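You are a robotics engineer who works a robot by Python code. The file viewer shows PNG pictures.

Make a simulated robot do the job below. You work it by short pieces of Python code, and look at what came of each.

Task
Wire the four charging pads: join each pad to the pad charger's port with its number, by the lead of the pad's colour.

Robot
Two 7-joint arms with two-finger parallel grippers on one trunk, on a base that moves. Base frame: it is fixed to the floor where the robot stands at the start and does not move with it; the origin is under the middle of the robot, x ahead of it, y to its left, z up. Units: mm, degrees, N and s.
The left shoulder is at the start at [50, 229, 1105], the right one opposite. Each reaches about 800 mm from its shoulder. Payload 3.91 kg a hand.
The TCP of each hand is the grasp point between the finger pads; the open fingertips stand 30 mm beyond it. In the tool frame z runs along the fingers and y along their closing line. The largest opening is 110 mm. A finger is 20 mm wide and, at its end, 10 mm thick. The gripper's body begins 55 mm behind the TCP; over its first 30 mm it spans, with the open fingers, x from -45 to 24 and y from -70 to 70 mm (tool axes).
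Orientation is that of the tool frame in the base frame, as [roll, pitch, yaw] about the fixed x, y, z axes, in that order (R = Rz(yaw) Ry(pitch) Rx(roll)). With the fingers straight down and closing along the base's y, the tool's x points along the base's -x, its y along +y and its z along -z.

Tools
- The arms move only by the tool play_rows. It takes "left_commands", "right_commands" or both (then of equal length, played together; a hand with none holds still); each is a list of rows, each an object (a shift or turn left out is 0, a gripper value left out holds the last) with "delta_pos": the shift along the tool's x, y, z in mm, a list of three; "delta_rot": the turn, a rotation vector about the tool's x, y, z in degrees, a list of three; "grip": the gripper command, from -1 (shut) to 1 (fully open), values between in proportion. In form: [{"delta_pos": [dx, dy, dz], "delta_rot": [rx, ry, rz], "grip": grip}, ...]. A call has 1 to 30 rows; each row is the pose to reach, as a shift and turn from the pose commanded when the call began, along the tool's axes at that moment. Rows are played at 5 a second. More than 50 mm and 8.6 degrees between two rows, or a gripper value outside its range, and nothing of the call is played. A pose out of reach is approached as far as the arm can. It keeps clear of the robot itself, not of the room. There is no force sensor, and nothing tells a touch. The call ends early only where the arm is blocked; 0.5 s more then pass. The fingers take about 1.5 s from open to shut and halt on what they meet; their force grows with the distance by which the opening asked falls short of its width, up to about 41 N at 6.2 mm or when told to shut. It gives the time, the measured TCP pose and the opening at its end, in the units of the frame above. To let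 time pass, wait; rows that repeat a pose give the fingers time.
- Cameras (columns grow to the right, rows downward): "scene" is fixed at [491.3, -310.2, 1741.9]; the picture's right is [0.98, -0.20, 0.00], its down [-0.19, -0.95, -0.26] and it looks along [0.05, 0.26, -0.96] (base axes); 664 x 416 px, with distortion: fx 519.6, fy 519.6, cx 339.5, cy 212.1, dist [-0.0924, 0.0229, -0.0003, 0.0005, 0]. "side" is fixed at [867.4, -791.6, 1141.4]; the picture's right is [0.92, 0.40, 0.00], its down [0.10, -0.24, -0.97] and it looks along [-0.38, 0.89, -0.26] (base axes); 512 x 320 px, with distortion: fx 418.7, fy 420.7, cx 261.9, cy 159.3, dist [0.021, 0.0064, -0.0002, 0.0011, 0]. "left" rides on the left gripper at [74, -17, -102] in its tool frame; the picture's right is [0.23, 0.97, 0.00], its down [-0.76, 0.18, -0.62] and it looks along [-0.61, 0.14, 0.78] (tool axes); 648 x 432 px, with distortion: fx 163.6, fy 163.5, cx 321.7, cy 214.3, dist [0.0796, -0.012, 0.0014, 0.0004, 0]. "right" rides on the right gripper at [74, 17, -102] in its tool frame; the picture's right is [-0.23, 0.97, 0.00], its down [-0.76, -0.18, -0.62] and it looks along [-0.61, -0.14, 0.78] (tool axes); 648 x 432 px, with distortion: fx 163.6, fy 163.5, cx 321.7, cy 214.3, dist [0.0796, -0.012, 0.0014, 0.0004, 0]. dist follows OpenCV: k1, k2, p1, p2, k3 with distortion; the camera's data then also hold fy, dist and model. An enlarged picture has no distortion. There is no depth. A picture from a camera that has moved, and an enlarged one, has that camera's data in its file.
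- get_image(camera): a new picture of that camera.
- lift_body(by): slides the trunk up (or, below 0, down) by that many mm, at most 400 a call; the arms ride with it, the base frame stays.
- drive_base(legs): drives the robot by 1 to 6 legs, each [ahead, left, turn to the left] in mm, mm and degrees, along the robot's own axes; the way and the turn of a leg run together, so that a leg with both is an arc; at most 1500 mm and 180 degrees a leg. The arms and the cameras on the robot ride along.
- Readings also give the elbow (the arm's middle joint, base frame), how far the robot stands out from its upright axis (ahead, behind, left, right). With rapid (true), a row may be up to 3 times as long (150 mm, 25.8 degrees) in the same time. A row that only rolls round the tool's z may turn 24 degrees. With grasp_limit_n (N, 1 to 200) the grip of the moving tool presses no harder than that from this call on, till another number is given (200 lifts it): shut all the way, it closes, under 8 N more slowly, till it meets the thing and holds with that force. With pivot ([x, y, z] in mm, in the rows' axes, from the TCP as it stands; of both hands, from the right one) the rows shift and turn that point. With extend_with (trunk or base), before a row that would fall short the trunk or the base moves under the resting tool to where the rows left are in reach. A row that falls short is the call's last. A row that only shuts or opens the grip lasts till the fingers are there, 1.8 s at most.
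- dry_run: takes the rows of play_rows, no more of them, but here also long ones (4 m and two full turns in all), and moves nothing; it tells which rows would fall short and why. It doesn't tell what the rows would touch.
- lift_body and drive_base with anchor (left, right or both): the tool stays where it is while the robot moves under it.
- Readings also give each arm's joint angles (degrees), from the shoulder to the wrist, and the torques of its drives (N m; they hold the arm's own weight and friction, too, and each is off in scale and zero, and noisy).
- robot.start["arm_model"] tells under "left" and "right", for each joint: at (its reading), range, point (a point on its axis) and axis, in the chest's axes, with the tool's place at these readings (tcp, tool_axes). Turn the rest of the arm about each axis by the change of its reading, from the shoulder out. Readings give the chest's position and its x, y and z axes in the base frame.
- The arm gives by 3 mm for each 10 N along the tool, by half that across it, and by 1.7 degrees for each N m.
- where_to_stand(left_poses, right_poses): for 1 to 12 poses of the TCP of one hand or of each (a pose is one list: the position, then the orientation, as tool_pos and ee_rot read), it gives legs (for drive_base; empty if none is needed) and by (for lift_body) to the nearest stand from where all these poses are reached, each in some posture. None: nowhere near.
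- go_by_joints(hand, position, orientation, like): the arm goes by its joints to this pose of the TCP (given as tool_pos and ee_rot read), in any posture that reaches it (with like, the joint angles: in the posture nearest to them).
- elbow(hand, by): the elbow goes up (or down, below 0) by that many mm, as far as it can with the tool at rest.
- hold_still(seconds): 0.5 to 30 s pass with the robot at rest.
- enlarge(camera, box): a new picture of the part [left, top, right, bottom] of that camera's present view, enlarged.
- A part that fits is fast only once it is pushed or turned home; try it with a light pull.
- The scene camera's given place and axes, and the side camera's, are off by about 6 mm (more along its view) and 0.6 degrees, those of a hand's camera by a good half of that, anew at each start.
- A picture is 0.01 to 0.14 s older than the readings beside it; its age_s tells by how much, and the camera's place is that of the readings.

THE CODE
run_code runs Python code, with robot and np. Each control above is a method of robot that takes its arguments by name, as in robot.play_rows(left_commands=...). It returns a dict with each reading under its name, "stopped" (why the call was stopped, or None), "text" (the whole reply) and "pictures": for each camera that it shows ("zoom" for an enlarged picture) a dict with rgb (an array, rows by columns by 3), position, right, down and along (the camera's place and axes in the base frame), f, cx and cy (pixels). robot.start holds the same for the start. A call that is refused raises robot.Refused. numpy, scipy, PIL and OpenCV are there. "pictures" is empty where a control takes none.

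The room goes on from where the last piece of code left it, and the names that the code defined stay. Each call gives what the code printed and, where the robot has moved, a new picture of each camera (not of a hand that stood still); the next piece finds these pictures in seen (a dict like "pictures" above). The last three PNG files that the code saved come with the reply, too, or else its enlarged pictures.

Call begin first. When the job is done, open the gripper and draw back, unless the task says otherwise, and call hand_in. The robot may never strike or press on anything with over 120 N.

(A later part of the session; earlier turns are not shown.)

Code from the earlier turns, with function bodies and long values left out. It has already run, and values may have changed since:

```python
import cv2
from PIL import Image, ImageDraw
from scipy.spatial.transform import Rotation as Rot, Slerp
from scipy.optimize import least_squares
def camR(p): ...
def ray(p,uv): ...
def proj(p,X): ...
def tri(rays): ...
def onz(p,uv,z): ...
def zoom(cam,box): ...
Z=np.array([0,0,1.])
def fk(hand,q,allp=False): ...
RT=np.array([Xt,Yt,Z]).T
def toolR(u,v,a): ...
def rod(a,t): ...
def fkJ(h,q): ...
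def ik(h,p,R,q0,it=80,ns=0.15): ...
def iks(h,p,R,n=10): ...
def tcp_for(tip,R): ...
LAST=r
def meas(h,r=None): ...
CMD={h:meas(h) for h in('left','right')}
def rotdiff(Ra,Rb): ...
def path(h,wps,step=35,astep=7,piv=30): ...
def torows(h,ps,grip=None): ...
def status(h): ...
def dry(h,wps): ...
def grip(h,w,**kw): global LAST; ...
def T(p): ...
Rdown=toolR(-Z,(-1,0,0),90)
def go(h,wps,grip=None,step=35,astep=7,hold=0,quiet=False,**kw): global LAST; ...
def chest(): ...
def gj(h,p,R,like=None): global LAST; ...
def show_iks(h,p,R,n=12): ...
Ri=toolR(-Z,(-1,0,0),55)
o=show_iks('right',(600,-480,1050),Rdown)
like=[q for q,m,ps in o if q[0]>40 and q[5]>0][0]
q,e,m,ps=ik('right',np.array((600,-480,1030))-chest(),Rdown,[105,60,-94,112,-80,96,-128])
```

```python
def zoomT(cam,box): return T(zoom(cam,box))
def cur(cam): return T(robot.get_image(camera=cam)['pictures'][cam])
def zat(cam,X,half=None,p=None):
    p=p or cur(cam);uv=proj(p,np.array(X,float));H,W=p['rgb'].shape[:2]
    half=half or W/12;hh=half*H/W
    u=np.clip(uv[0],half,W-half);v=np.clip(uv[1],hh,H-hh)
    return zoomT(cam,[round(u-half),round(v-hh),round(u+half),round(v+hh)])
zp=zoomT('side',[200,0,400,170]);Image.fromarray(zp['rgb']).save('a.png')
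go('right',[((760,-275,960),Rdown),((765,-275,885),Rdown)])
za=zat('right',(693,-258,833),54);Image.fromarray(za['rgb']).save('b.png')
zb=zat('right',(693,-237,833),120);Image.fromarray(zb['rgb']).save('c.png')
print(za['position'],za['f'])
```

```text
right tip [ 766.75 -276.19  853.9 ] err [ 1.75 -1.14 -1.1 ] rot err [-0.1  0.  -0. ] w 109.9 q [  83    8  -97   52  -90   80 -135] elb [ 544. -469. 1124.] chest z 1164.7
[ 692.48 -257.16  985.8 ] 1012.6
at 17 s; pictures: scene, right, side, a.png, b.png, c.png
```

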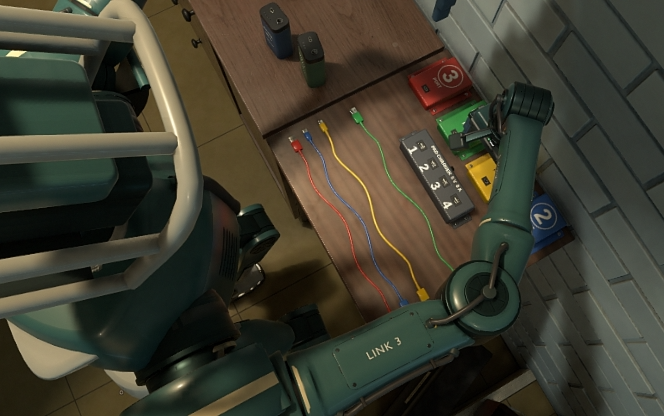

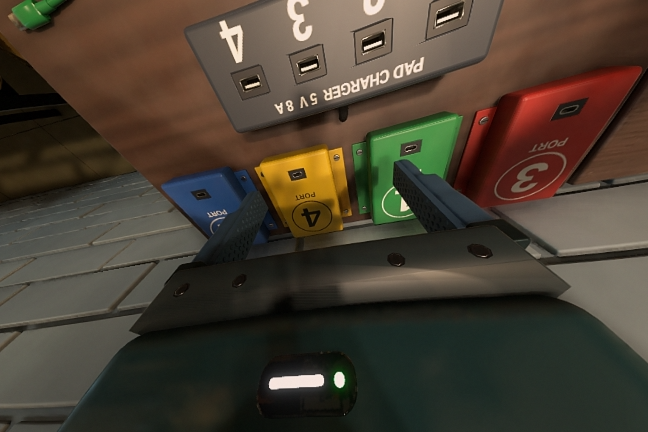

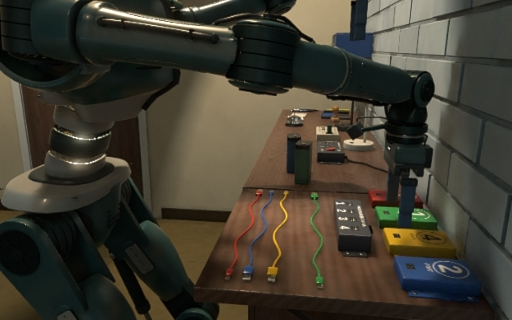

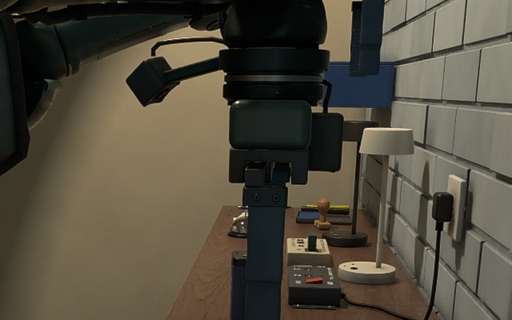

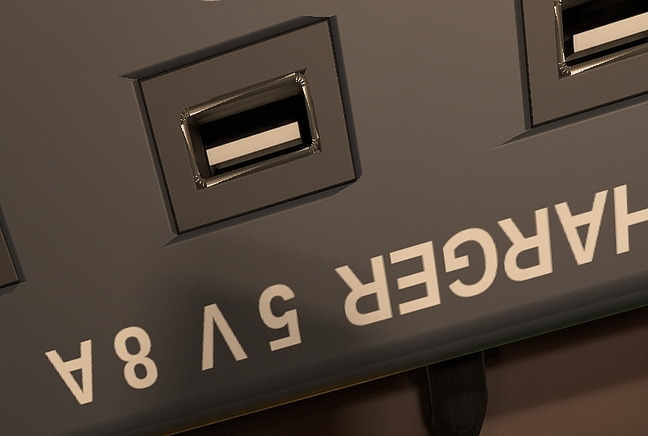

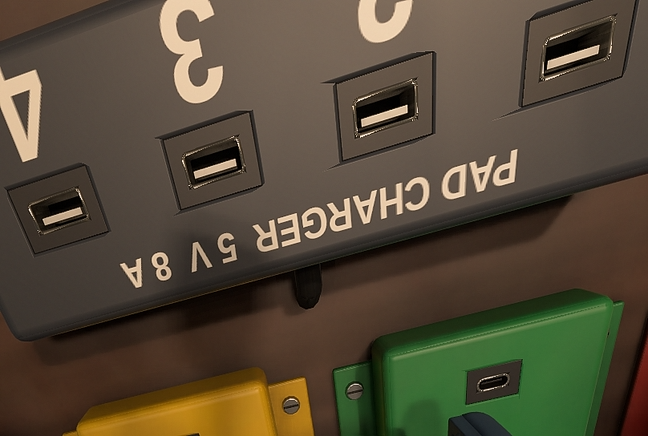

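```python
def ortho(p,c,size=40,res=0.1,ax=((1,0,0),(0,-1,0))):
    if np.isscalar(size): size=(size,size)
    nu=int(size[0]/res);nv=int(size[1]/res)
    gu=(np.arange(nu)-(nu-1)/2)*res;gv=(np.arange(nv)-(nv-1)/2)*res
    X=np.array(c,float)+gu[None,:,None]*np.array(ax[0],float)+gv[:,None,None]*np.array(ax[1],float)
    if 'dist' in p: uv=proj(p,X.reshape(-1,3)).reshape(nv,nu,2)
    else:
        Xc=(X-p['position'])@camR(p);uv=Xc[...,:2]/Xc[...,2:]*p['f']+[p['cx'],p['cy']]
    return cv2.remap(np.ascontiguousarray(p['rgb']),uv[...,0].astype('f4'),uv[...,1].astype('f4'),cv2.INTER_CUBIC)
LM0={'D1':(676,-177,833),'D2':(676,-217,833),'D3':(676,-257,833),'D4':(676,-297,833),
     'Pr':(790,-71,820),'Pg':(790,-181,820),'Py':(790,-291,820),'Pb':(790,-401,820)}
SHOTS=[]
def shoot(cam,names=None,half=None):
    p=cur(cam);H,W=p['rgb'].shape[:2];d={'cam':cam,'full':p,'z':{},'tool':meas(cam) if cam in CMD else None,'cmd':CMD.get(cam)}
    for k in names or LM0:
        X=np.array(LM0[k],float)
        Xc=(X-p['position'])@camR(p)
        if Xc[2]<30 or np.hypot(*Xc[:2])/Xc[2]>2.0: continue
        uv=proj(p,X)
        if 15<uv[0]<W-15 and 15<uv[1]<H-15: d['z'][k]=zat(cam,X,half,p)
    SHOTS.append(d);return d
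def Rz(a): return Rot.from_euler('z',a,degrees=True).as_matrix()
def Ry(a): return Rot.from_euler('y',a,degrees=True).as_matrix()
def Rx(a): return Rot.from_euler('x',a,degrees=True).as_matrix()
cal=[((720,-275,920),Rdown),((700,-200,900),toolR(-Z,(-1,0,0),65)),((700,-370,900),toolR(-Z,(-1,0,0),65)),
((700,-260,900),Rz(40)@Rdown),((700,-290,900),Rz(-30)@Rdown),((660,-300,900),Rz(80)@Rdown),((640,-330,940),Rdown)]
for p,R in cal:
    if not go('right',[(p,R)]): break
    d=shoot('right');print(list(d['z']))
go('right',[((600,-560,1050),Rdown)])
for c in('scene','side'): shoot(c)
rows=[np.hstack([ortho(d['z'][k],LM0[k],50,0.4) if k in d['z'] else np.zeros((125,125,3),'u1') for k in LM0]) for d in SHOTS]
Image.fromarray(np.vstack(rows)).save('a.png')
```

```text
right tip [ 720.53 -275.19  887.5 ] err [ 0.42 -0.14 -2.5 ] rot err [-0.1 -0.2 -0.2] w 109.9 q [  88   16  -98   72  -89   82 -123] elb [ 538. -510. 1150.] chest z 1165.4
['D1', 'D2', 'D3', 'D4', 'Pr', 'Pg', 'Py', 'Pb']
right tip [ 713.18 -198.16  874.73] err [0.45 1.8  1.9 ] rot err [ 0.  -0.1  0.2] w 109.9 q [  89   10 -106   88 -117   71  -93] elb [ 546. -479. 1154.] chest z 1165.5
['D1', 'D2', 'D3', 'D4', 'Pr', 'Pg', 'Py', 'Pb']
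right tip [ 713.97 -370.4   871.83] err [ 1.24 -0.52 -1.  ] rot err [ 0.09 -0.1   0.34] w 109.9 q [  92   39 -109  105 -119   64 -104] elb [ 490. -626. 1167.] chest z 1165.5
['D1', 'D2', 'D3', 'D4', 'Pr', 'Pg', 'Py', 'Pb']
right tip [ 699.12 -260.49  872.  ] err [-0.7  -0.54  2.  ] rot err [0.1  0.35 0.1 ] w 109.9 q [  90   14 -104   76  -86   77 -159] elb [ 541. -504. 1161.] chest z 1165.5
['D1', 'D2', 'D3', 'D4', 'Pr', 'Pg', 'Py', 'Pb']
right tip [ 701.08 -290.79  870.2 ] err [ 1.08 -0.79  0.2 ] rot err [ 0. -0.  0.] w 109.9 q [  91   19 -106   79  -86   75  -91] elb [ 537. -530. 1166.] chest z 1166.8
['D1', 'D2', 'D3', 'D4', 'Pr', 'Pg', 'Py', 'Pb']
STOPPED None ['right hand out of reach, approached as far as the arm can: row 14 (row 14: joint 7 at its end (1 is at the shoulder); short by 3.0 mm and 9.0 degrees)']
right tip [ 668.84 -298.    868.8 ] err [0. 0. 0.] rot err [0. 0. 0.] w 109.9 q [  90   24 -104   89  -90   76 -172] elb [ 528. -553. 1164.] chest z 1167.3
right tip [ 597.52 -560.68 1019.6 ] err [-2.54 -0.68 -0.4 ] rot err [ 0.  -0.1  0.2] w 109.9 q [ 107   70  -97  109  -82   97 -141] elb [ 351. -731. 1199.] chest z 1167.3
at 30 s; pictures: scene, right, side, a.png
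```

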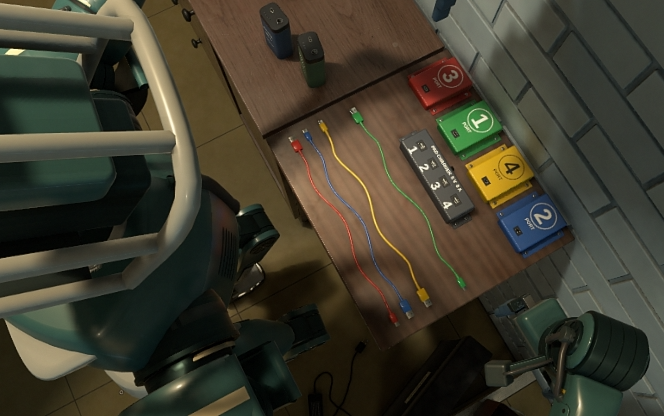

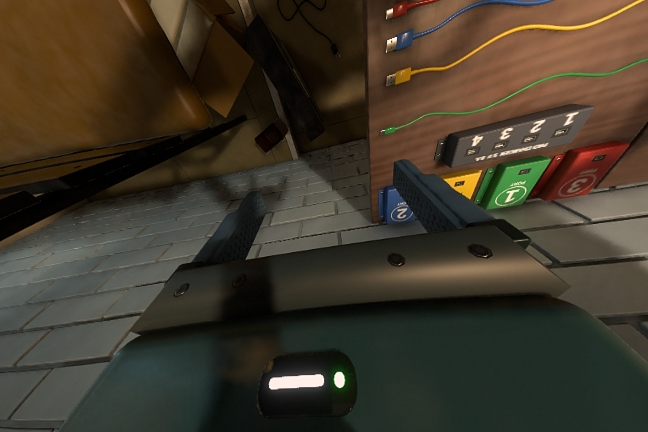

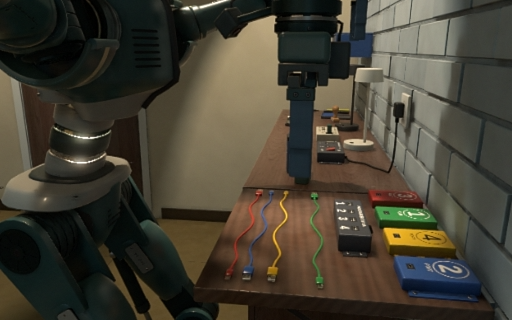

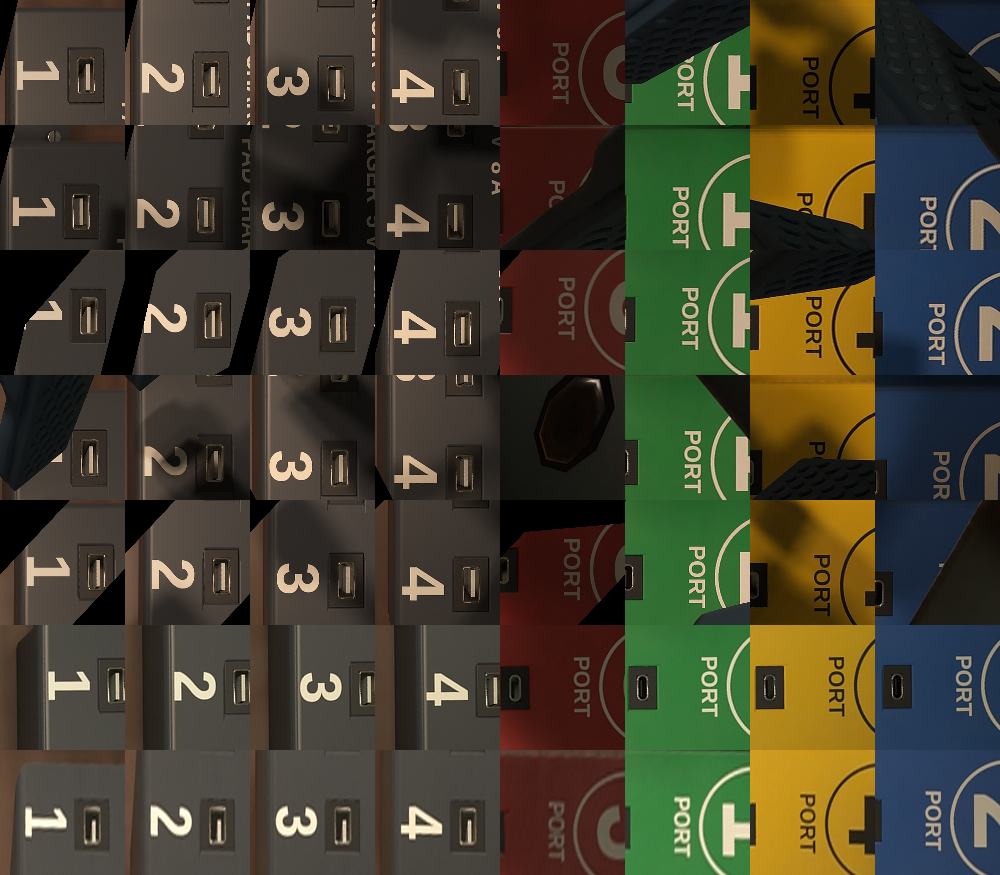

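```python
def feat(img,res):
    g=np.log(img.astype('f4').mean(2)+8)
    return cv2.GaussianBlur(g,(0,0),0.15/res)-cv2.GaussianBlur(g,(0,0),2.0/res)
RES=0.1
def match(p,c,tm,search=12):
    h,w=tm.shape
    im=feat(ortho(p,c,((w+2*int(search/RES)+.5)*RES,(h+2*int(search/RES)+.5)*RES),RES),RES)
    r=cv2.matchTemplate(im,tm,cv2.TM_CCOEFF_NORMED);j,i=np.unravel_index(r.argmax(),r.shape);s=r[j,i]
    if 0<i<r.shape[1]-1 and 0<j<r.shape[0]-1:
        di=0.5*(r[j,i-1]-r[j,i+1])/(r[j,i-1]-2*s+r[j,i+1]);dj=0.5*(r[j-1,i]-r[j+1,i])/(r[j-1,i]-2*s+r[j+1,i])
    else: di=dj=0;s=0
    return np.array(c,float)+[(i+di-(r.shape[1]-1)/2)*RES,-(j+dj-(r.shape[0]-1)/2)*RES,0],float(s)
def mktm(p,c,size):
    t=feat(ortho(p,c,(size[0]+10.05,size[1]+10.05),RES),RES);return t[50:-50,50:-50].copy()
scn=SHOTS[-2]
LMs={k:np.array(v,float)+([3,0,0] if k[0]=='D' else [9,0,0]) for k,v in LM0.items()}
TM={k:mktm(scn['z'][k],LMs[k],(19,16) if k[0]=='D' else (11,27)) for k in LM0}
for d in SHOTS:
    d['obs']={};s_=[]
    for k,p in d['z'].items():
        X,s=match(p,LMs[k]-([0,0,0] if d['cam']=='scene' else [7,4,0]),TM[k],13);s_.append(round(s,2))
        if s>0.62:
            v=(X-p['position'])@camR(p);d['obs'][k]=v/np.linalg.norm(v)
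    print(d['cam'],s_)
    if d['tool'] is not None:
        p,R=d['tool'];print('  cam in tool',(d['full']['position']-p)@R, np.degrees(Rot.from_matrix(R.T@camR(d['full'])).as_rotvec()))
```

```text
right [0.96, 0.95, 0.95, 0.95, 0.94, 0.77, 0.91, 0.18]
  cam in tool [  74.75   18.04 -101.49] [-27.43 -34.5   98.7 ]
right [0.96, 0.96, 0.95, 0.96, 0.55, 0.94, 0.48, 0.94]
  cam in tool [  75.95   15.32 -100.95] [-27.38 -34.61  98.78]
right [0.36, 0.72, 0.89, 0.94, 0.88, 0.9, 0.89, 0.92]
  cam in tool [  74.12   15.76 -101.28] [-27.38 -34.5   98.83]
right [0.0, 0.87, 0.92, 0.93, 0.17, 0.87, 0.4, 0.31]
  cam in tool [  73.08   16.54 -100.86] [-27.4  -34.67  98.61]
right [0.95, 0.94, 0.94, 0.95, 0.94, 0.93, 0.89, 0.14]
  cam in tool [ 74.08  17.28 -99.8 ] [-27.49 -34.52  98.81]
scene [1.0, 1.0, 1.0, 1.0, 1.0, 1.0, 1.0, 1.0]
side [0.89, 0.91, 0.92, 0.9, 0.83, 0.9, 0.95, 0.96]
at 30 s; pictures: none, as the robot has not moved
```

```python
for d in SHOTS:
    for k,p in d['z'].items():
        X,s=match(p,LMs[k]-([0,0,0] if d['cam']=='scene' else [7,4,0]),TM[k],13)
        if s<0.82: d['obs'].pop(k,None)
CAMS=['right','left','scene','side']
def corr(p,c):
    R=camR(p);q=dict(p);q['position']=p['position']+R@c[:3];R2=R@Rot.from_rotvec(np.radians(c[3:])).as_matrix()
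    q['right'],q['down'],q['along']=R2.T;return q
def BA(sp=0.7,sr=0.1,verbose=True):
    names=list(LMs);hs=[d for d in SHOTS if d['cam'] in CMD]
    def unpack(x):
        return {c:x[6*i:6*i+6] for i,c in enumerate(CAMS)},{k:LMs[k]+x[24+3*i:27+3*i] for i,k in enumerate(names)},x[24+3*len(names):].reshape(-1,6)
    def res(x):
        C,L,E=unpack(x);r=[];j=0
        for c in CAMS: r+=list(C[c]/([2.5]*3+[.3]*3 if c in CMD else [6]*3+[.6]*3))
        for k in names: r+=list((L[k]-LMs[k])/50)
        r+=[(L[k][2]-L['D1'][2])/.05 for k in names if k[0]=='D']+[(L[k][2]-L['Pg'][2])/.05 for k in names if k[0]=='P']
        for d in SHOTS:
            p=corr(d['full'],C[d['cam']])
            if d['cam'] in CMD: p=corr(p,E[j]);r+=list(E[j]/([sp]*3+[sr]*3));j+=1
            R=camR(p)
            for k,v in d['obs'].items():
                Xc=(L[k]-p['position'])@R;r+=list(np.cross(Xc,v)/0.1)
        return np.array(r)
    s=least_squares(res,np.zeros(24+3*len(names)+6*len(hs)),loss='soft_l1');C,L,E=unpack(s.x)
    if verbose:
        print('cost',s.cost,len(s.fun));print(C);print(L);print(E)
        for d,e in zip(hs,E):
            p=corr(corr(d['full'],C[d['cam']]),e);d['true']=p
            pc,Rc=d['cmd'];print('cam in cmd tool',(p['position']-pc)@Rc,np.degrees(Rot.from_matrix(Rc.T@camR(p)).as_rotvec()))
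    return C,L,E
CC,LM,E=BA()
```

```text
cost 13.21330898326385 221
{'right': array([-1.87,  1.34,  9.87,  0.15,  0.18, -0.3 ]), 'left': array([-0., -0.,  0., -0.,  0.,  0.]), 'scene': array([-0.11,  4.58,  8.99, -0.4 ,  0.07,  0.3 ]), 'side': array([ 3.27,  3.41, -2.37,  0.01, -0.12, -0.49])}
{'D1': array([ 671.89, -189.64,  833.82]), 'D2': array([ 671.8 , -229.  ,  833.82]), 'D3': array([ 671.66, -268.32,  833.82]), 'D4': array([ 671.39, -307.77,  833.82]), 'Pr': array([789.87, -86.59, 821.76]), 'Pg': array([ 789.52, -194.58,  821.77]), 'Py': array([ 789.3 , -302.73,  821.79]), 'Pb': array([ 788.98, -411.08,  821.76])}
[[-0.4   0.71  0.01 -0.   -0.01  0.02]
 [ 1.12  0.26  0.74 -0.06  0.05  0.01]
 [-0.2  -0.15 -0.1  -0.02 -0.01 -0.06]
 [ 0.26 -0.43  0.39  0.09 -0.01  0.03]
 [-0.52 -0.14 -0.96  0.01 -0.   -0.03]]
cam in cmd tool [ 67.56  14.34 -92.28] [-27.43 -34.58  98.54]
cam in cmd tool [ 67.47  14.23 -95.08] [-27.59 -34.34  98.29]
cam in cmd tool [ 67.28  10.93 -92.88] [-27.61 -34.1   98.28]
cam in cmd tool [ 67.1   12.78 -95.72] [-27.33 -33.95  98.4 ]
cam in cmd tool [ 66.96  13.33 -93.78] [-27.41 -34.3   98.47]
at 30 s; pictures: none, as the robot has not moved
```

```python
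def cz(cam,X,half=None):
    p=corr(cur(cam),CC[cam]);return corr(zat(cam,X,half,p),CC[cam])
def cfull(cam): return corr(cur(cam),CC[cam])
def draw(p,segs=(),pts=(),scale=1):
    im=Image.fromarray(p['rgb']);
    if scale!=1: im=im.resize((im.width*scale,im.height*scale),Image.BICUBIC)
    d=ImageDraw.Draw(im)
    f=lambda X:tuple((proj(p,np.array(X,float))+.5)*scale-.5)
    for s in segs: d.line([f(x) for x in s],fill=(255,0,255),width=1)
    for X in pts:
        u,v=f(X);d.line([(u-4,v),(u+4,v)],fill=(0,255,255));d.line([(u,v-4),(u,v+4)],fill=(0,255,255))
    return im
CAMT={'right':(np.array([74.,17,-102]),camR({'right':[-.2272,.9738,0],'down':[-.7613,-.1777,-.6235],'along':[-.6072,-.1417,.7818]})),
      'left':(np.array([74.,-17,-102]),camR({'right':[.2272,.9738,0],'down':[-.7613,.1777,-.6235],'along':[-.6072,.1417,.7818]}))}
print(np.degrees(Rot.from_matrix(CAMT['right'][1]).as_rotvec()))
def toolpose(h,p=None):
    p=p or cur(h);R=camR(p)@CAMT[h][1].T;return p['position']-R@CAMT[h][0],R
def intool(h,p):   # raw hand picture -> corrected picture in the tool frame
    q=dict(p);q['position']=CAMT[h][0];q['right'],q['down'],q['along']=CAMT[h][1].T;return corr(q,CC[h])
def fingers(w):
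    S=[]
    for s in(-1,1):
        y=s*w/2;y2=y+s*10
        S+=[[(10,y,0),(10,y,30),(-10,y,30),(-10,y,0)],[(10,y,30),(10,y2,30),(10,y2,0)]]
    return S
for i in range(3):
    LAST=robot.hold_still(seconds=0.5);print(meas('right')[0],toolpose('right')[0],chest())
p=intool('right',zoomT('right',[220,120,440,267]));draw(p,fingers(110)).save('a.png')
grip('right',20)
p=intool('right',zoomT('right',[266,140,386,220]));draw(p,fingers(LAST['right_width'])).save('b.png')
pt,R=toolpose('right');p=cz('side',pt+15*R[:,2],45);draw(p,[[pt+R@np.array(x) for x in s] for s in fingers(20)]).save('c.png')
```

```text
[-27.42 -34.56  98.75]
[ 597.21 -560.81 1049.8 ] [ 597.36 -561.72 1050.18] [ 185.41 -218.04 1167.3 ]
[ 597.24 -560.72 1049.8 ] [ 597.37 -561.71 1050.19] [ 185.38 -218.13 1167.3 ]
[ 597.24 -560.72 1049.8 ] [ 597.4  -561.6  1050.19] [ 185.38 -218.13 1167.3 ]
right width 20.4 None
at 33 s; pictures: scene, right, side, a.png, b.png, c.png
```

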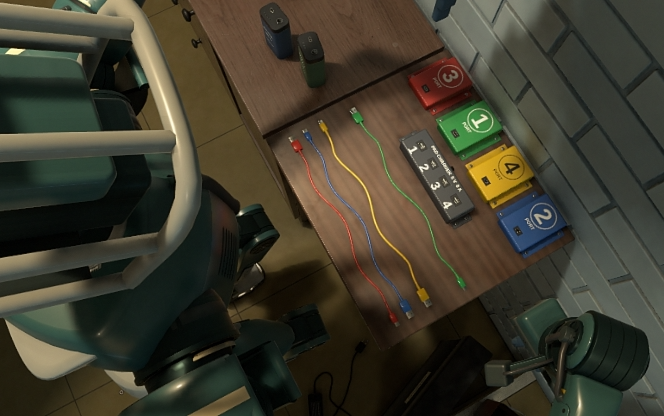

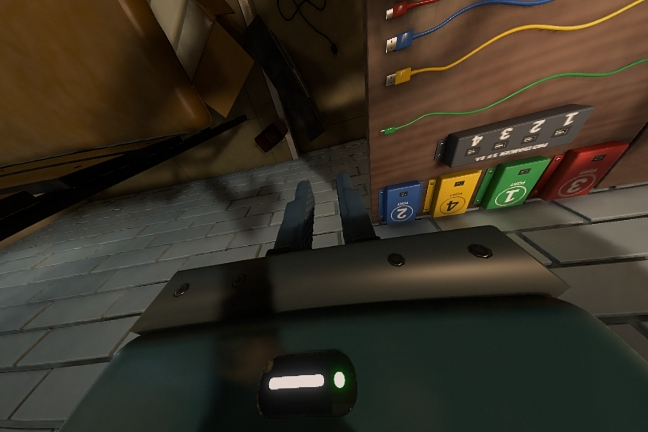

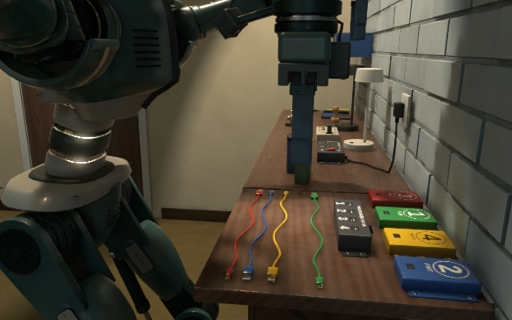

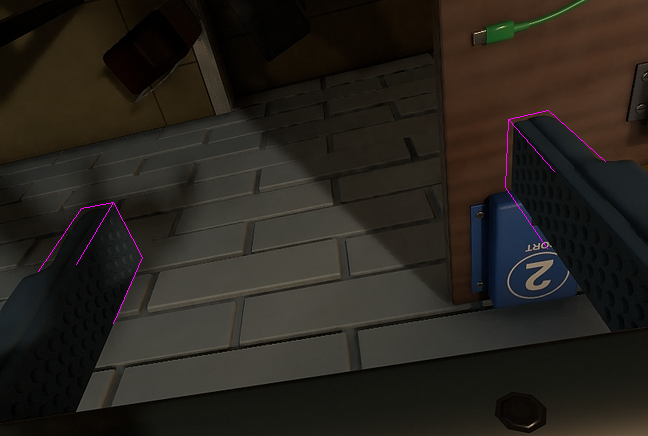

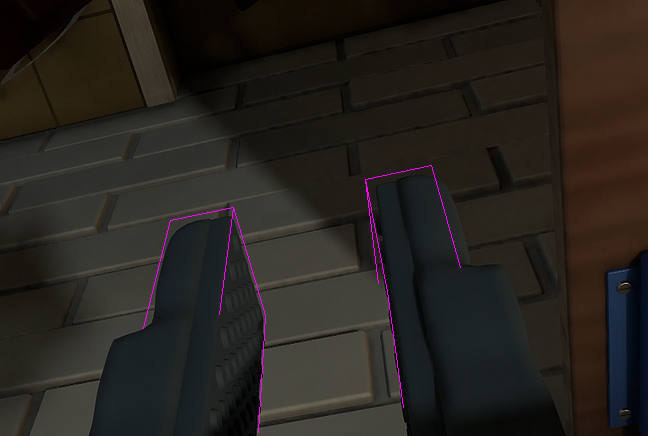

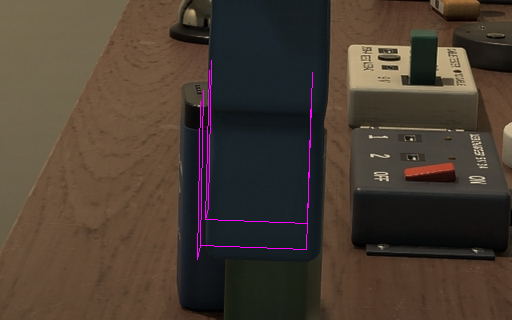

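```python
CMD['left']=meas('left')
go('right',[((540,-620,1060),Rdown)])
go('left',[((700,-80,1100),Rdown)])
cal=[((720,-200,920),Rdown),((700,-260,900),toolR(-Z,(-1,0,0),65)),((720,-130,900),toolR(-Z,(-1,0,0),55)),
((700,-230,900),Rz(30)@Rdown),((700,-210,900),Rz(-35)@Rdown),((750,-200,890),Rdown),((640,-180,940),Rdown)]
for p,R in cal:
    if not go('left',[(p,R)]): break
    d=shoot('left');d['obs']={};s_=[]
    for k,p in d['z'].items():
        X,s=match(p,LM[k],TM[k],13);s_.append(round(s,2))
        if s>0.8:
            v=(X-p['position'])@camR(p);d['obs'][k]=v/np.linalg.norm(v)
    print(s_)
CC,LM,E=BA(0.6,0.07)
```

```text
right tip [ 540.2  -622.43 1030.1 ] err [-0.06 -2.49  0.1 ] rot err [ 0.1 -0.5  0.3] w 20.4 q [ 109   86  -94  115  -82  103 -150] elb [ 278. -755. 1182.] chest z 1167.3
left tip [ 700.45  -80.92 1069.8 ] err [ 0.45 -0.97 -0.2 ] rot err [0.1 0.  0.1] w 110.0 q [ 107   29  -93   81  -76   97 -127] elb [ 503.  141. 1247.] chest z 1164.1
left tip [ 720.32 -200.56  890.4 ] err [ 0.37 -0.66  0.4 ] rot err [0.2 0.1 0.1] w 110.0 q [  89    9 -100   66  -86   80 -122] elb [ 544.   37. 1160.] chest z 1168.7
[0.97, 0.97, 0.96, 0.96, 0.22, 0.97, 0.15, 0.95]
left tip [ 711.92 -262.57  874.56] err [-0.86 -2.48  1.7 ] rot err [-0.27 -0.2   0.17] w 110.0 q [  91    4 -109   84 -113   68  -91] elb [ 548.   16. 1168.] chest z 1168.7
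[0.98, 0.97, 0.97, 0.97, 0.85, 0.92, 0.94, 0.93]
left tip [ 737.72 -131.38  876.26] err [ 0.47 -1.33  0.8 ] rot err [-0.08 -0.1  -0.06] w 110.0 q [  95   25 -117  102 -130   62  -86] elb [ 524.  126. 1185.] chest z 1168.8
[0.92, 0.52, 0.92, 0.95, 0.93, 0.9]
left tip [ 699.54 -231.33  870.  ] err [-0.33 -1.13  0.  ] rot err [-0.37  0.25  0.1 ] w 110.0 q [  87    5 -101   67  -88   78  -88] elb [ 545.   18. 1151.] chest z 1168.7
[0.97, 0.98, 0.97, 0.97, 0.0, 0.96, 0.51, 0.97]
left tip [ 700.64 -210.75  871.  ] err [ 0.65 -0.57  1.  ] rot err [-0.36  0.01 -0.1 ] w 110.0 q [  87    9 -101   71  -89   78 -153] elb [ 543.   40. 1155.] chest z 1168.7
[0.98, 0.98, 0.88, 0.6, 0.95, 0.96, 0.95, 0.14]
left tip [ 752.1  -200.56  861.5 ] err [ 2.26 -0.41  1.5 ] rot err [-0.3  0.3  0.1] w 110.0 q [  85    3 -100   52  -87   79 -131] elb [ 547.    8. 1140.] chest z 1168.7
[0.93, 0.93, 0.95, 0.83, 0.19, 0.98, 0.26, 0.95]
left tip [ 639.31 -180.74  908.7 ] err [-0.79 -0.68 -1.3 ] rot err [-0.1 -0.2 -0.1] w 110.0 q [  94   20 -102   93  -87   79 -107] elb [ 536.   98. 1181.] chest z 1164.8
[0.98, 0.97, 0.57, 0.96, 0.89, 0.93, 0.5, 0.91]
cost 26.513342218213854 392
{'right': array([-2.33,  1.2 , 10.14,  0.12,  0.19, -0.27]), 'left': array([ 0.81, -2.33,  0.24,  0.24, -0.17, -0.24]), 'scene': array([-0.21,  6.05,  8.3 , -0.34,  0.09,  0.31]), 'side': array([ 2.59,  3.92, -3.45,  0.01, -0.07, -0.52])}
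{'D1': array([ 672.14, -189.93,  833.35]), 'D2': array([ 671.99, -229.32,  833.35]), 'D3': array([ 671.85, -268.7 ,  833.35]), 'D4': array([ 671.56, -308.2 ,  833.35]), 'Pr': array([790.35, -86.67, 821.35]), 'Pg': array([ 789.91, -194.9 ,  821.36]), 'Py': array([ 789.61, -303.19,  821.38]), 'Pb': array([ 789.25, -411.65,  821.33])}
[[-0.37  0.8   0.03 -0.01 -0.    0.03]
 [ 1.29  0.2   0.71 -0.05  0.03 -0.  ]
 [-0.28 -0.24 -0.11 -0.01 -0.02 -0.06]
 [ 0.23 -0.65  0.26  0.07 -0.01  0.03]
 [-0.34  0.05 -0.81  0.02  0.01 -0.02]
 [ 0.57 -0.04 -0.61 -0.    0.01  0.05]
 [-0.19  0.47  0.46 -0.    0.03  0.01]
 [ 0.13  0.33 -0.74 -0.01  0.   -0.05]
 [-0.27 -0.14  0.74  0.01  0.01  0.03]
 [ 1.19 -0.19  0.19 -0.02  0.02 -0.05]
 [-0.12 -0.01 -0.43  0.02 -0.04  0.09]
 [-0.83 -0.5   0.26  0.02 -0.06 -0.1 ]]
cam in cmd tool [ 67.52  13.89 -92.02] [-27.48 -34.6   98.56]
cam in cmd tool [ 67.54  13.96 -94.77] [-27.61 -34.36  98.31]
cam in cmd tool [ 67.42  10.41 -92.52] [-27.64 -34.12  98.3 ]
cam in cmd tool [ 67.4   12.35 -95.38] [-27.38 -33.99  98.41]
cam in cmd tool [ 66.74  13.   -93.48] [-27.46 -34.29  98.5 ]
cam in cmd tool [  74.99  -18.52 -100.31] [-32.2  -25.72  73.58]
cam in cmd tool [ 75.65 -19.61 -99.79] [-32.05 -26.02  73.31]
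cam in cmd tool [ 75.13 -18.8  -99.4 ] [-32.11 -25.98  73.55]
cam in cmd tool [  75.26  -18.99 -100.1 ] [-31.81 -25.69  73.62]
cam in cmd tool [  74.97  -16.77 -100.78] [-32.05 -26.06  73.66]
cam in cmd tool [  73.63  -18.46 -100.4 ] [-31.81 -25.64  73.55]
cam in cmd tool [ 75.91 -18.23 -98.74] [-32.08 -26.16  73.59]
at 46 s; pictures: scene, right, left, side, 189_zoom.png, 190_zoom.png, 191_zoom.png
```

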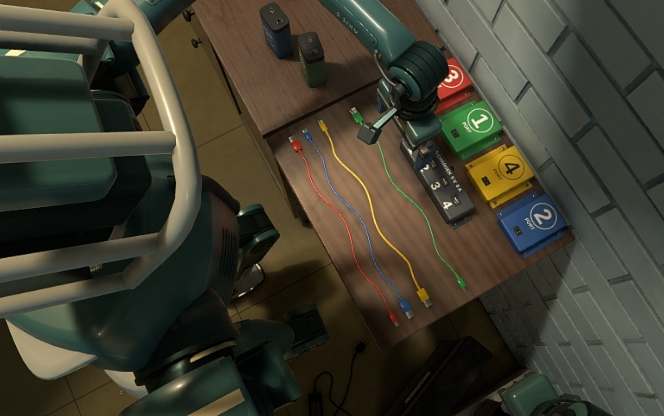

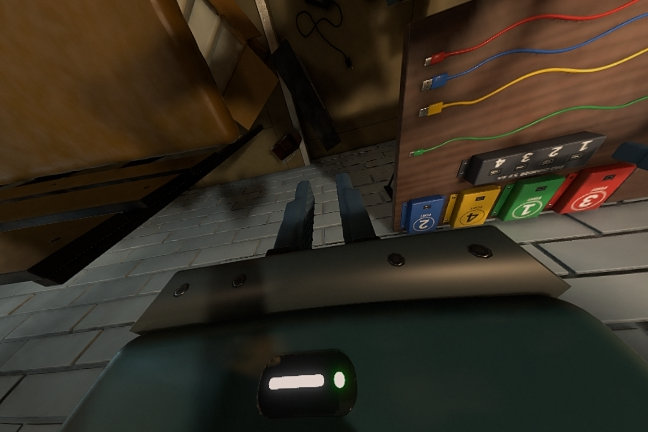

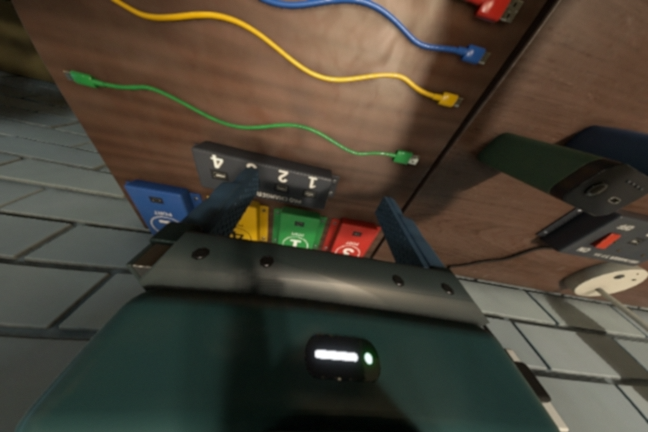

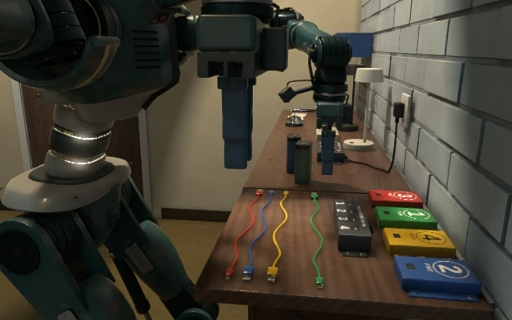

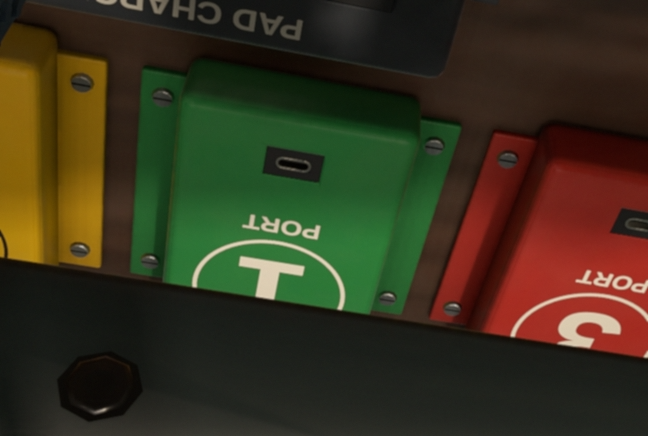

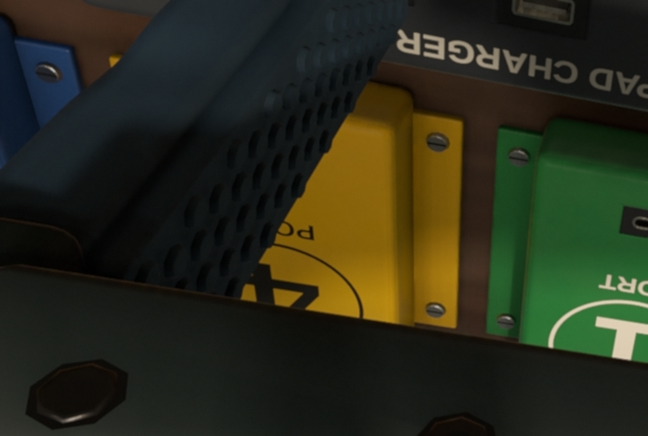

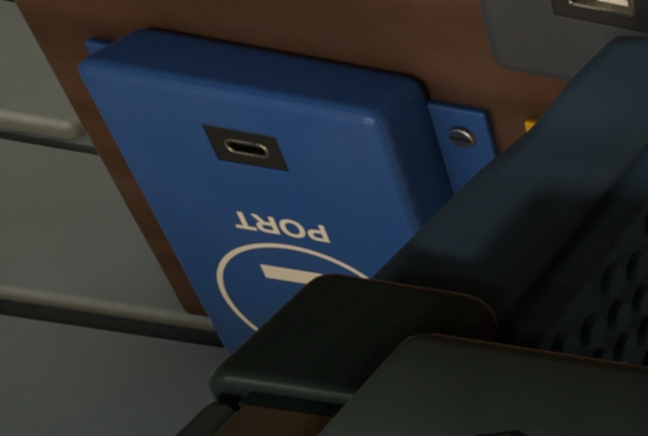

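```python
def grid(img,res,c=None,tick=5,label=None):
    im=Image.fromarray(img);d=ImageDraw.Draw(im);H,W=img.shape[:2];cu,cv=(W-1)/2,(H-1)/2
    d.line([(cu,0),(cu,H)],fill=(255,0,255));d.line([(0,cv),(W,cv)],fill=(255,0,255))
    for i in range(-100,101):
        L=6 if i%tick==0 else 2
        d.line([(cu+i/res,cv-L),(cu+i/res,cv+L)],fill=(0,255,255));d.line([(cu-L,cv+i/res),(cu+L,cv+i/res)],fill=(0,255,255))
    if label:d.text((2,2),label,fill=(255,255,255))
    return np.array(im)
def bright(img,g=0.6): return (255*(img/255.)**g).astype('u1')
go('left',[((600,-20,1080),Rdown)],quiet=True)
PORT={'A%d'%i:LM['D%d'%i]+[18.5,0,0] for i in(1,2,3,4)}
PORT.update({'C'+c:LM['P'+c]+[-27,0,0] for c in 'rgyb'})
def sym_center(p,c,size=(22,26)):
    # centre of the port's frame by 180 degree symmetry
    im=feat(ortho(p,c,(size[0]+8.05,size[1]+8.05),0.1),0.1);t=im[40:-40,40:-40][::-1,::-1].copy()
    r=cv2.matchTemplate(im,t,cv2.TM_CCOEFF_NORMED);j,i=np.unravel_index(r.argmax(),r.shape)
    return np.array(c)+[(i-40)*0.05,-(j-40)*0.05,0],r.max()
ZS={k:cz('scene',v) for k,v in PORT.items()}
ZD={k:cz('side',v) for k,v in PORT.items()}
for k in PORT: print(k,PORT[k],sym_center(ZS[k],PORT[k],(18,22)),sym_center(ZD[k],PORT[k],(18,22)))
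im=[[grid(bright(ortho(Q[k],PORT[k],24.05,0.1)),0.1,label=k) for k in PORT] for Q in(ZS,ZD)]
Image.fromarray(np.vstack([np.hstack(im[0][:4]),np.hstack(im[1][:4]),np.hstack(im[0][4:]),np.hstack(im[1][4:])])).save('a.png')
```

```text
A1 [ 690.64 -189.93  833.35] (array([ 690.84, -189.33,  833.35]), np.float32(0.32812327)) (array([ 690.79, -191.93,  833.35]), np.float32(0.4439277))
A2 [ 690.49 -229.32  833.35] (array([ 691.09, -229.37,  833.35]), np.float32(0.3447128)) (array([ 689.14, -229.87,  833.35]), np.float32(0.3587941))
A3 [ 690.35 -268.7   833.35] (array([ 691.25, -269.5 ,  833.35]), np.float32(0.35587788)) (array([ 689.35, -269.95,  833.35]), np.float32(0.36605272))
A4 [ 690.06 -308.2   833.35] (array([ 691.51, -309.5 ,  833.35]), np.float32(0.4301469)) (array([ 689.56, -309.85,  833.35]), np.float32(0.3470705))
Cr [763.35 -86.67 821.35] (array([762.85, -86.67, 821.35]), np.float32(0.8174267)) (array([762.8 , -87.57, 821.35]), np.float32(0.90381086))
Cg [ 762.91 -194.9   821.36] (array([ 763.41, -194.95,  821.36]), np.float32(0.8798393)) (array([ 763.41, -195.35,  821.36]), np.float32(0.9244216))
Cy [ 762.61 -303.19  821.38] (array([ 764.01, -303.09,  821.38]), np.float32(0.8320035)) (array([ 763.96, -303.74,  821.38]), np.float32(0.93515486))
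Cb [ 762.25 -411.65  821.33] (array([ 764.25, -411.25,  821.33]), np.float32(0.5038427)) (array([ 764.25, -411.45,  821.33]), np.float32(0.47283497))
at 48 s; pictures: scene, left, side, a.png
```

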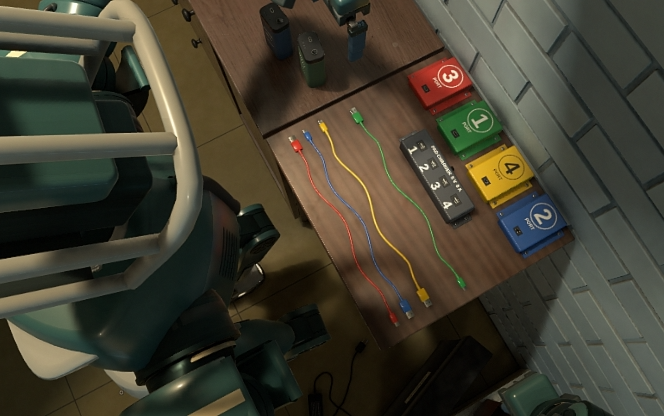

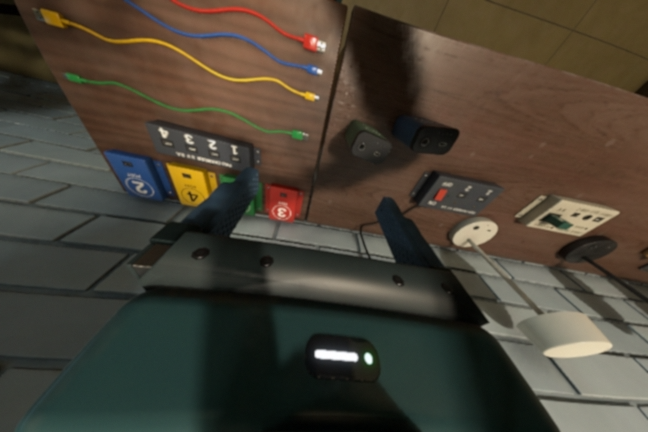

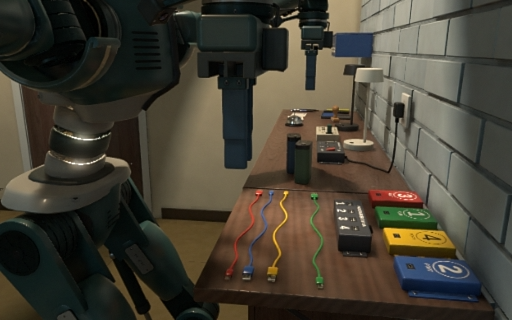

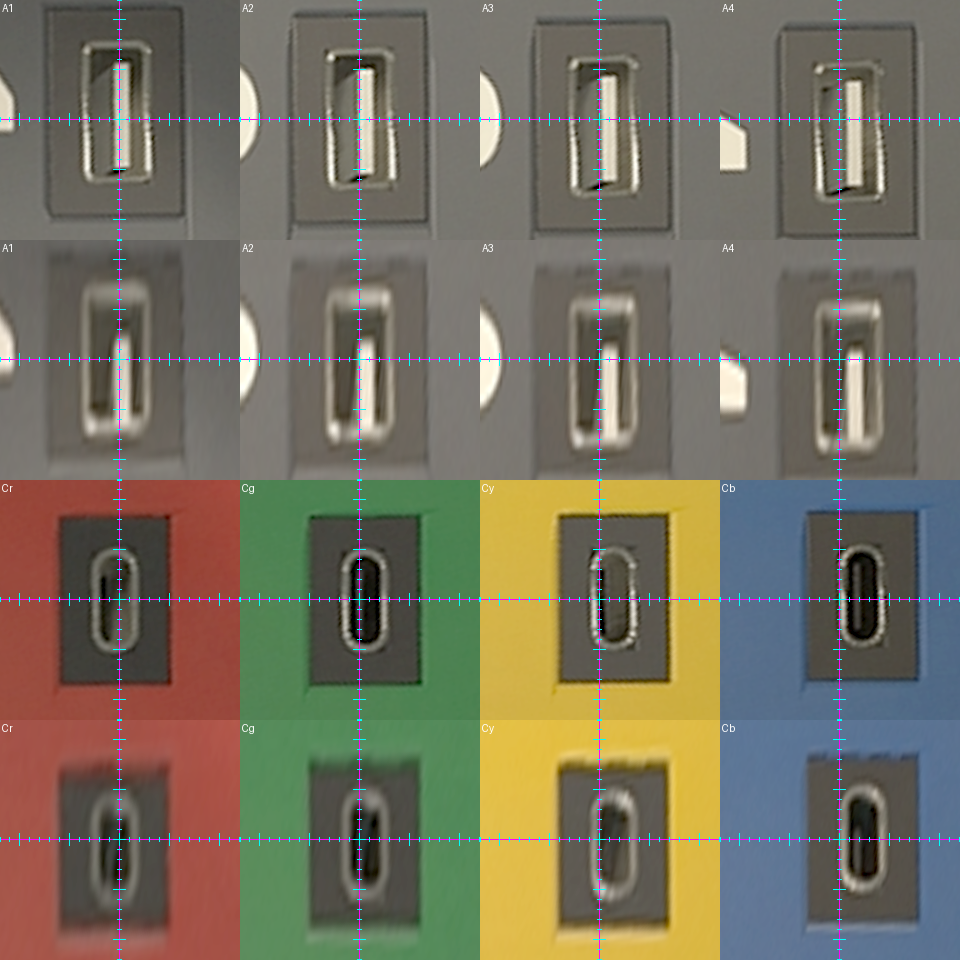

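```python
PORT={'A1':(690.45,-189.3,833.35),'A2':(690.6,-229.35,833.35),'A3':(690.8,-269.4,833.35),'A4':(691.0,-309.45,833.35),
'Cr':(762.85,-86.7,821.35),'Cg':(763.4,-194.95,821.35),'Cy':(764.0,-303.1,821.35),'Cb':(764.45,-411.25,821.35)}
PORT={k:np.array(v) for k,v in PORT.items()}
RP=Rz(0.27)
scf=cfull('scene')
PL={k:onz(scf,uv,805) for k,uv in {'rA':(296,145),'bC':(307,134),'yC':(323,126),'gA':(357,117),'rC':(393,318),'bA':(404,303),'yA':(423,295),'gC':(461,283)}.items()}
print(PL)
im=[]
for cam in('scene','side'):
    for ks in(('rC','bA','yA','gC'),('rA','bC','yC','gA')):
        im.append(np.hstack([grid(bright(ortho(cz(cam,PL[k]),PL[k],(30.05,50.05),0.1)),0.1,label=k+cam) for k in ks]))
Image.fromarray(np.vstack([im[0],im[2]])).save('a.png');Image.fromarray(np.vstack([im[1],im[3]])).save('b.png')
```

```text
{'rA': array([488.23, -66.05, 805.  ]), 'bC': array([517.27, -55.85, 805.  ]), 'yC': array([552.24, -55.72, 805.  ]), 'gA': array([619.42, -70.32, 805.  ]), 'rC': array([ 489.58, -437.23,  805.  ]), 'bA': array([ 519.74, -423.74,  805.  ]), 'yA': array([ 556.58, -427.72,  805.  ]), 'gC': array([ 627.57, -442.11,  805.  ])}
at 48 s; pictures: a.png, b.png
```

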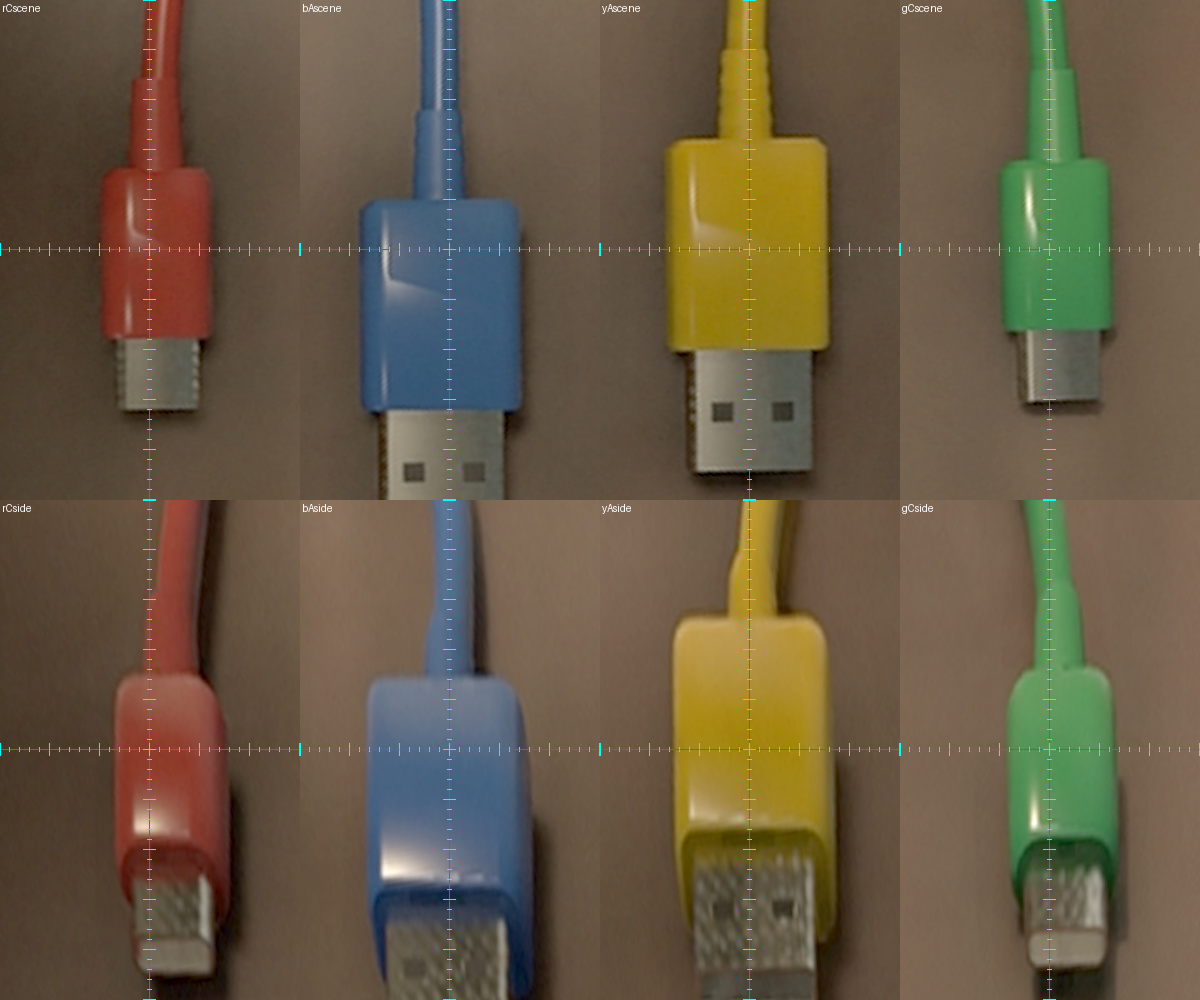

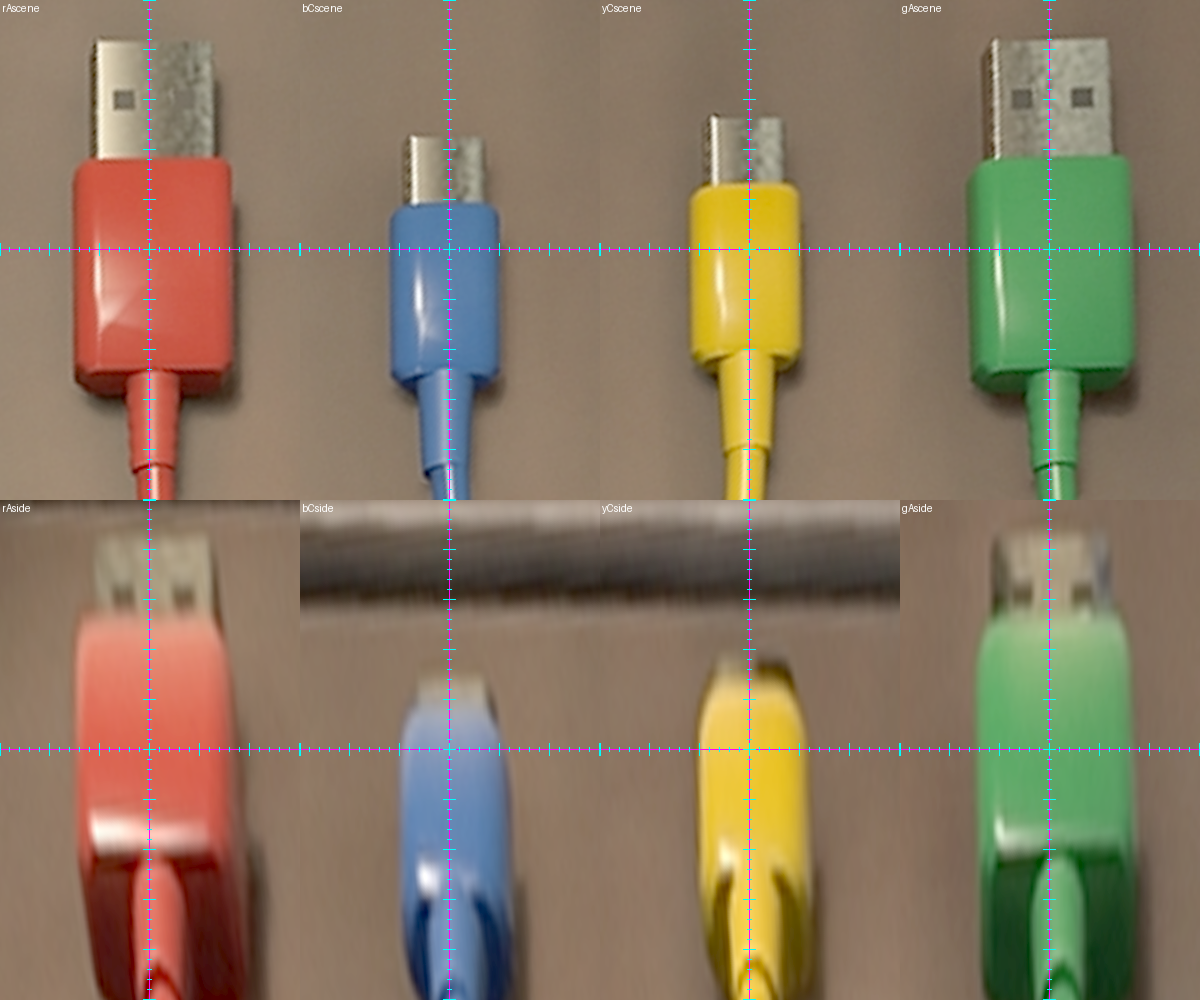

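```python
ZT=799.3
go('left',[((600,110,1080),Rdown),((600,110,990),Rdown)],quiet=True)
im=[]
for k in('rA','gA'):
    c=PL[k]+[0.4,21,-2];z=cz('left',c)
    im.append(grid(bright(ortho(z,c,(24.01,24.01),0.05,ax=((-1,0,0),(0,0,-1)))),0.05,label=k))
Image.fromarray(np.hstack(im)).save('a.png')
go('left',[((600,110,1060),Rdown)],quiet=True)
Rg=toolR((0,-1,0),Z,55)
show_iks('left',(627,-400,900),Rg)
print(LAST['left_joint angles'])
```

```text
[58, 7, -76, 80, -97, 43, -32] 29 elb [501, 29, 1003]
[39, -3, -49, 80, 62, -64, 140] 20 elb [442, -20, 934]
[108.0, 68.0, -95.5, 109.0, -79.8, 98.2, -138.7]
at 51 s; pictures: scene, left, side, a.png
```

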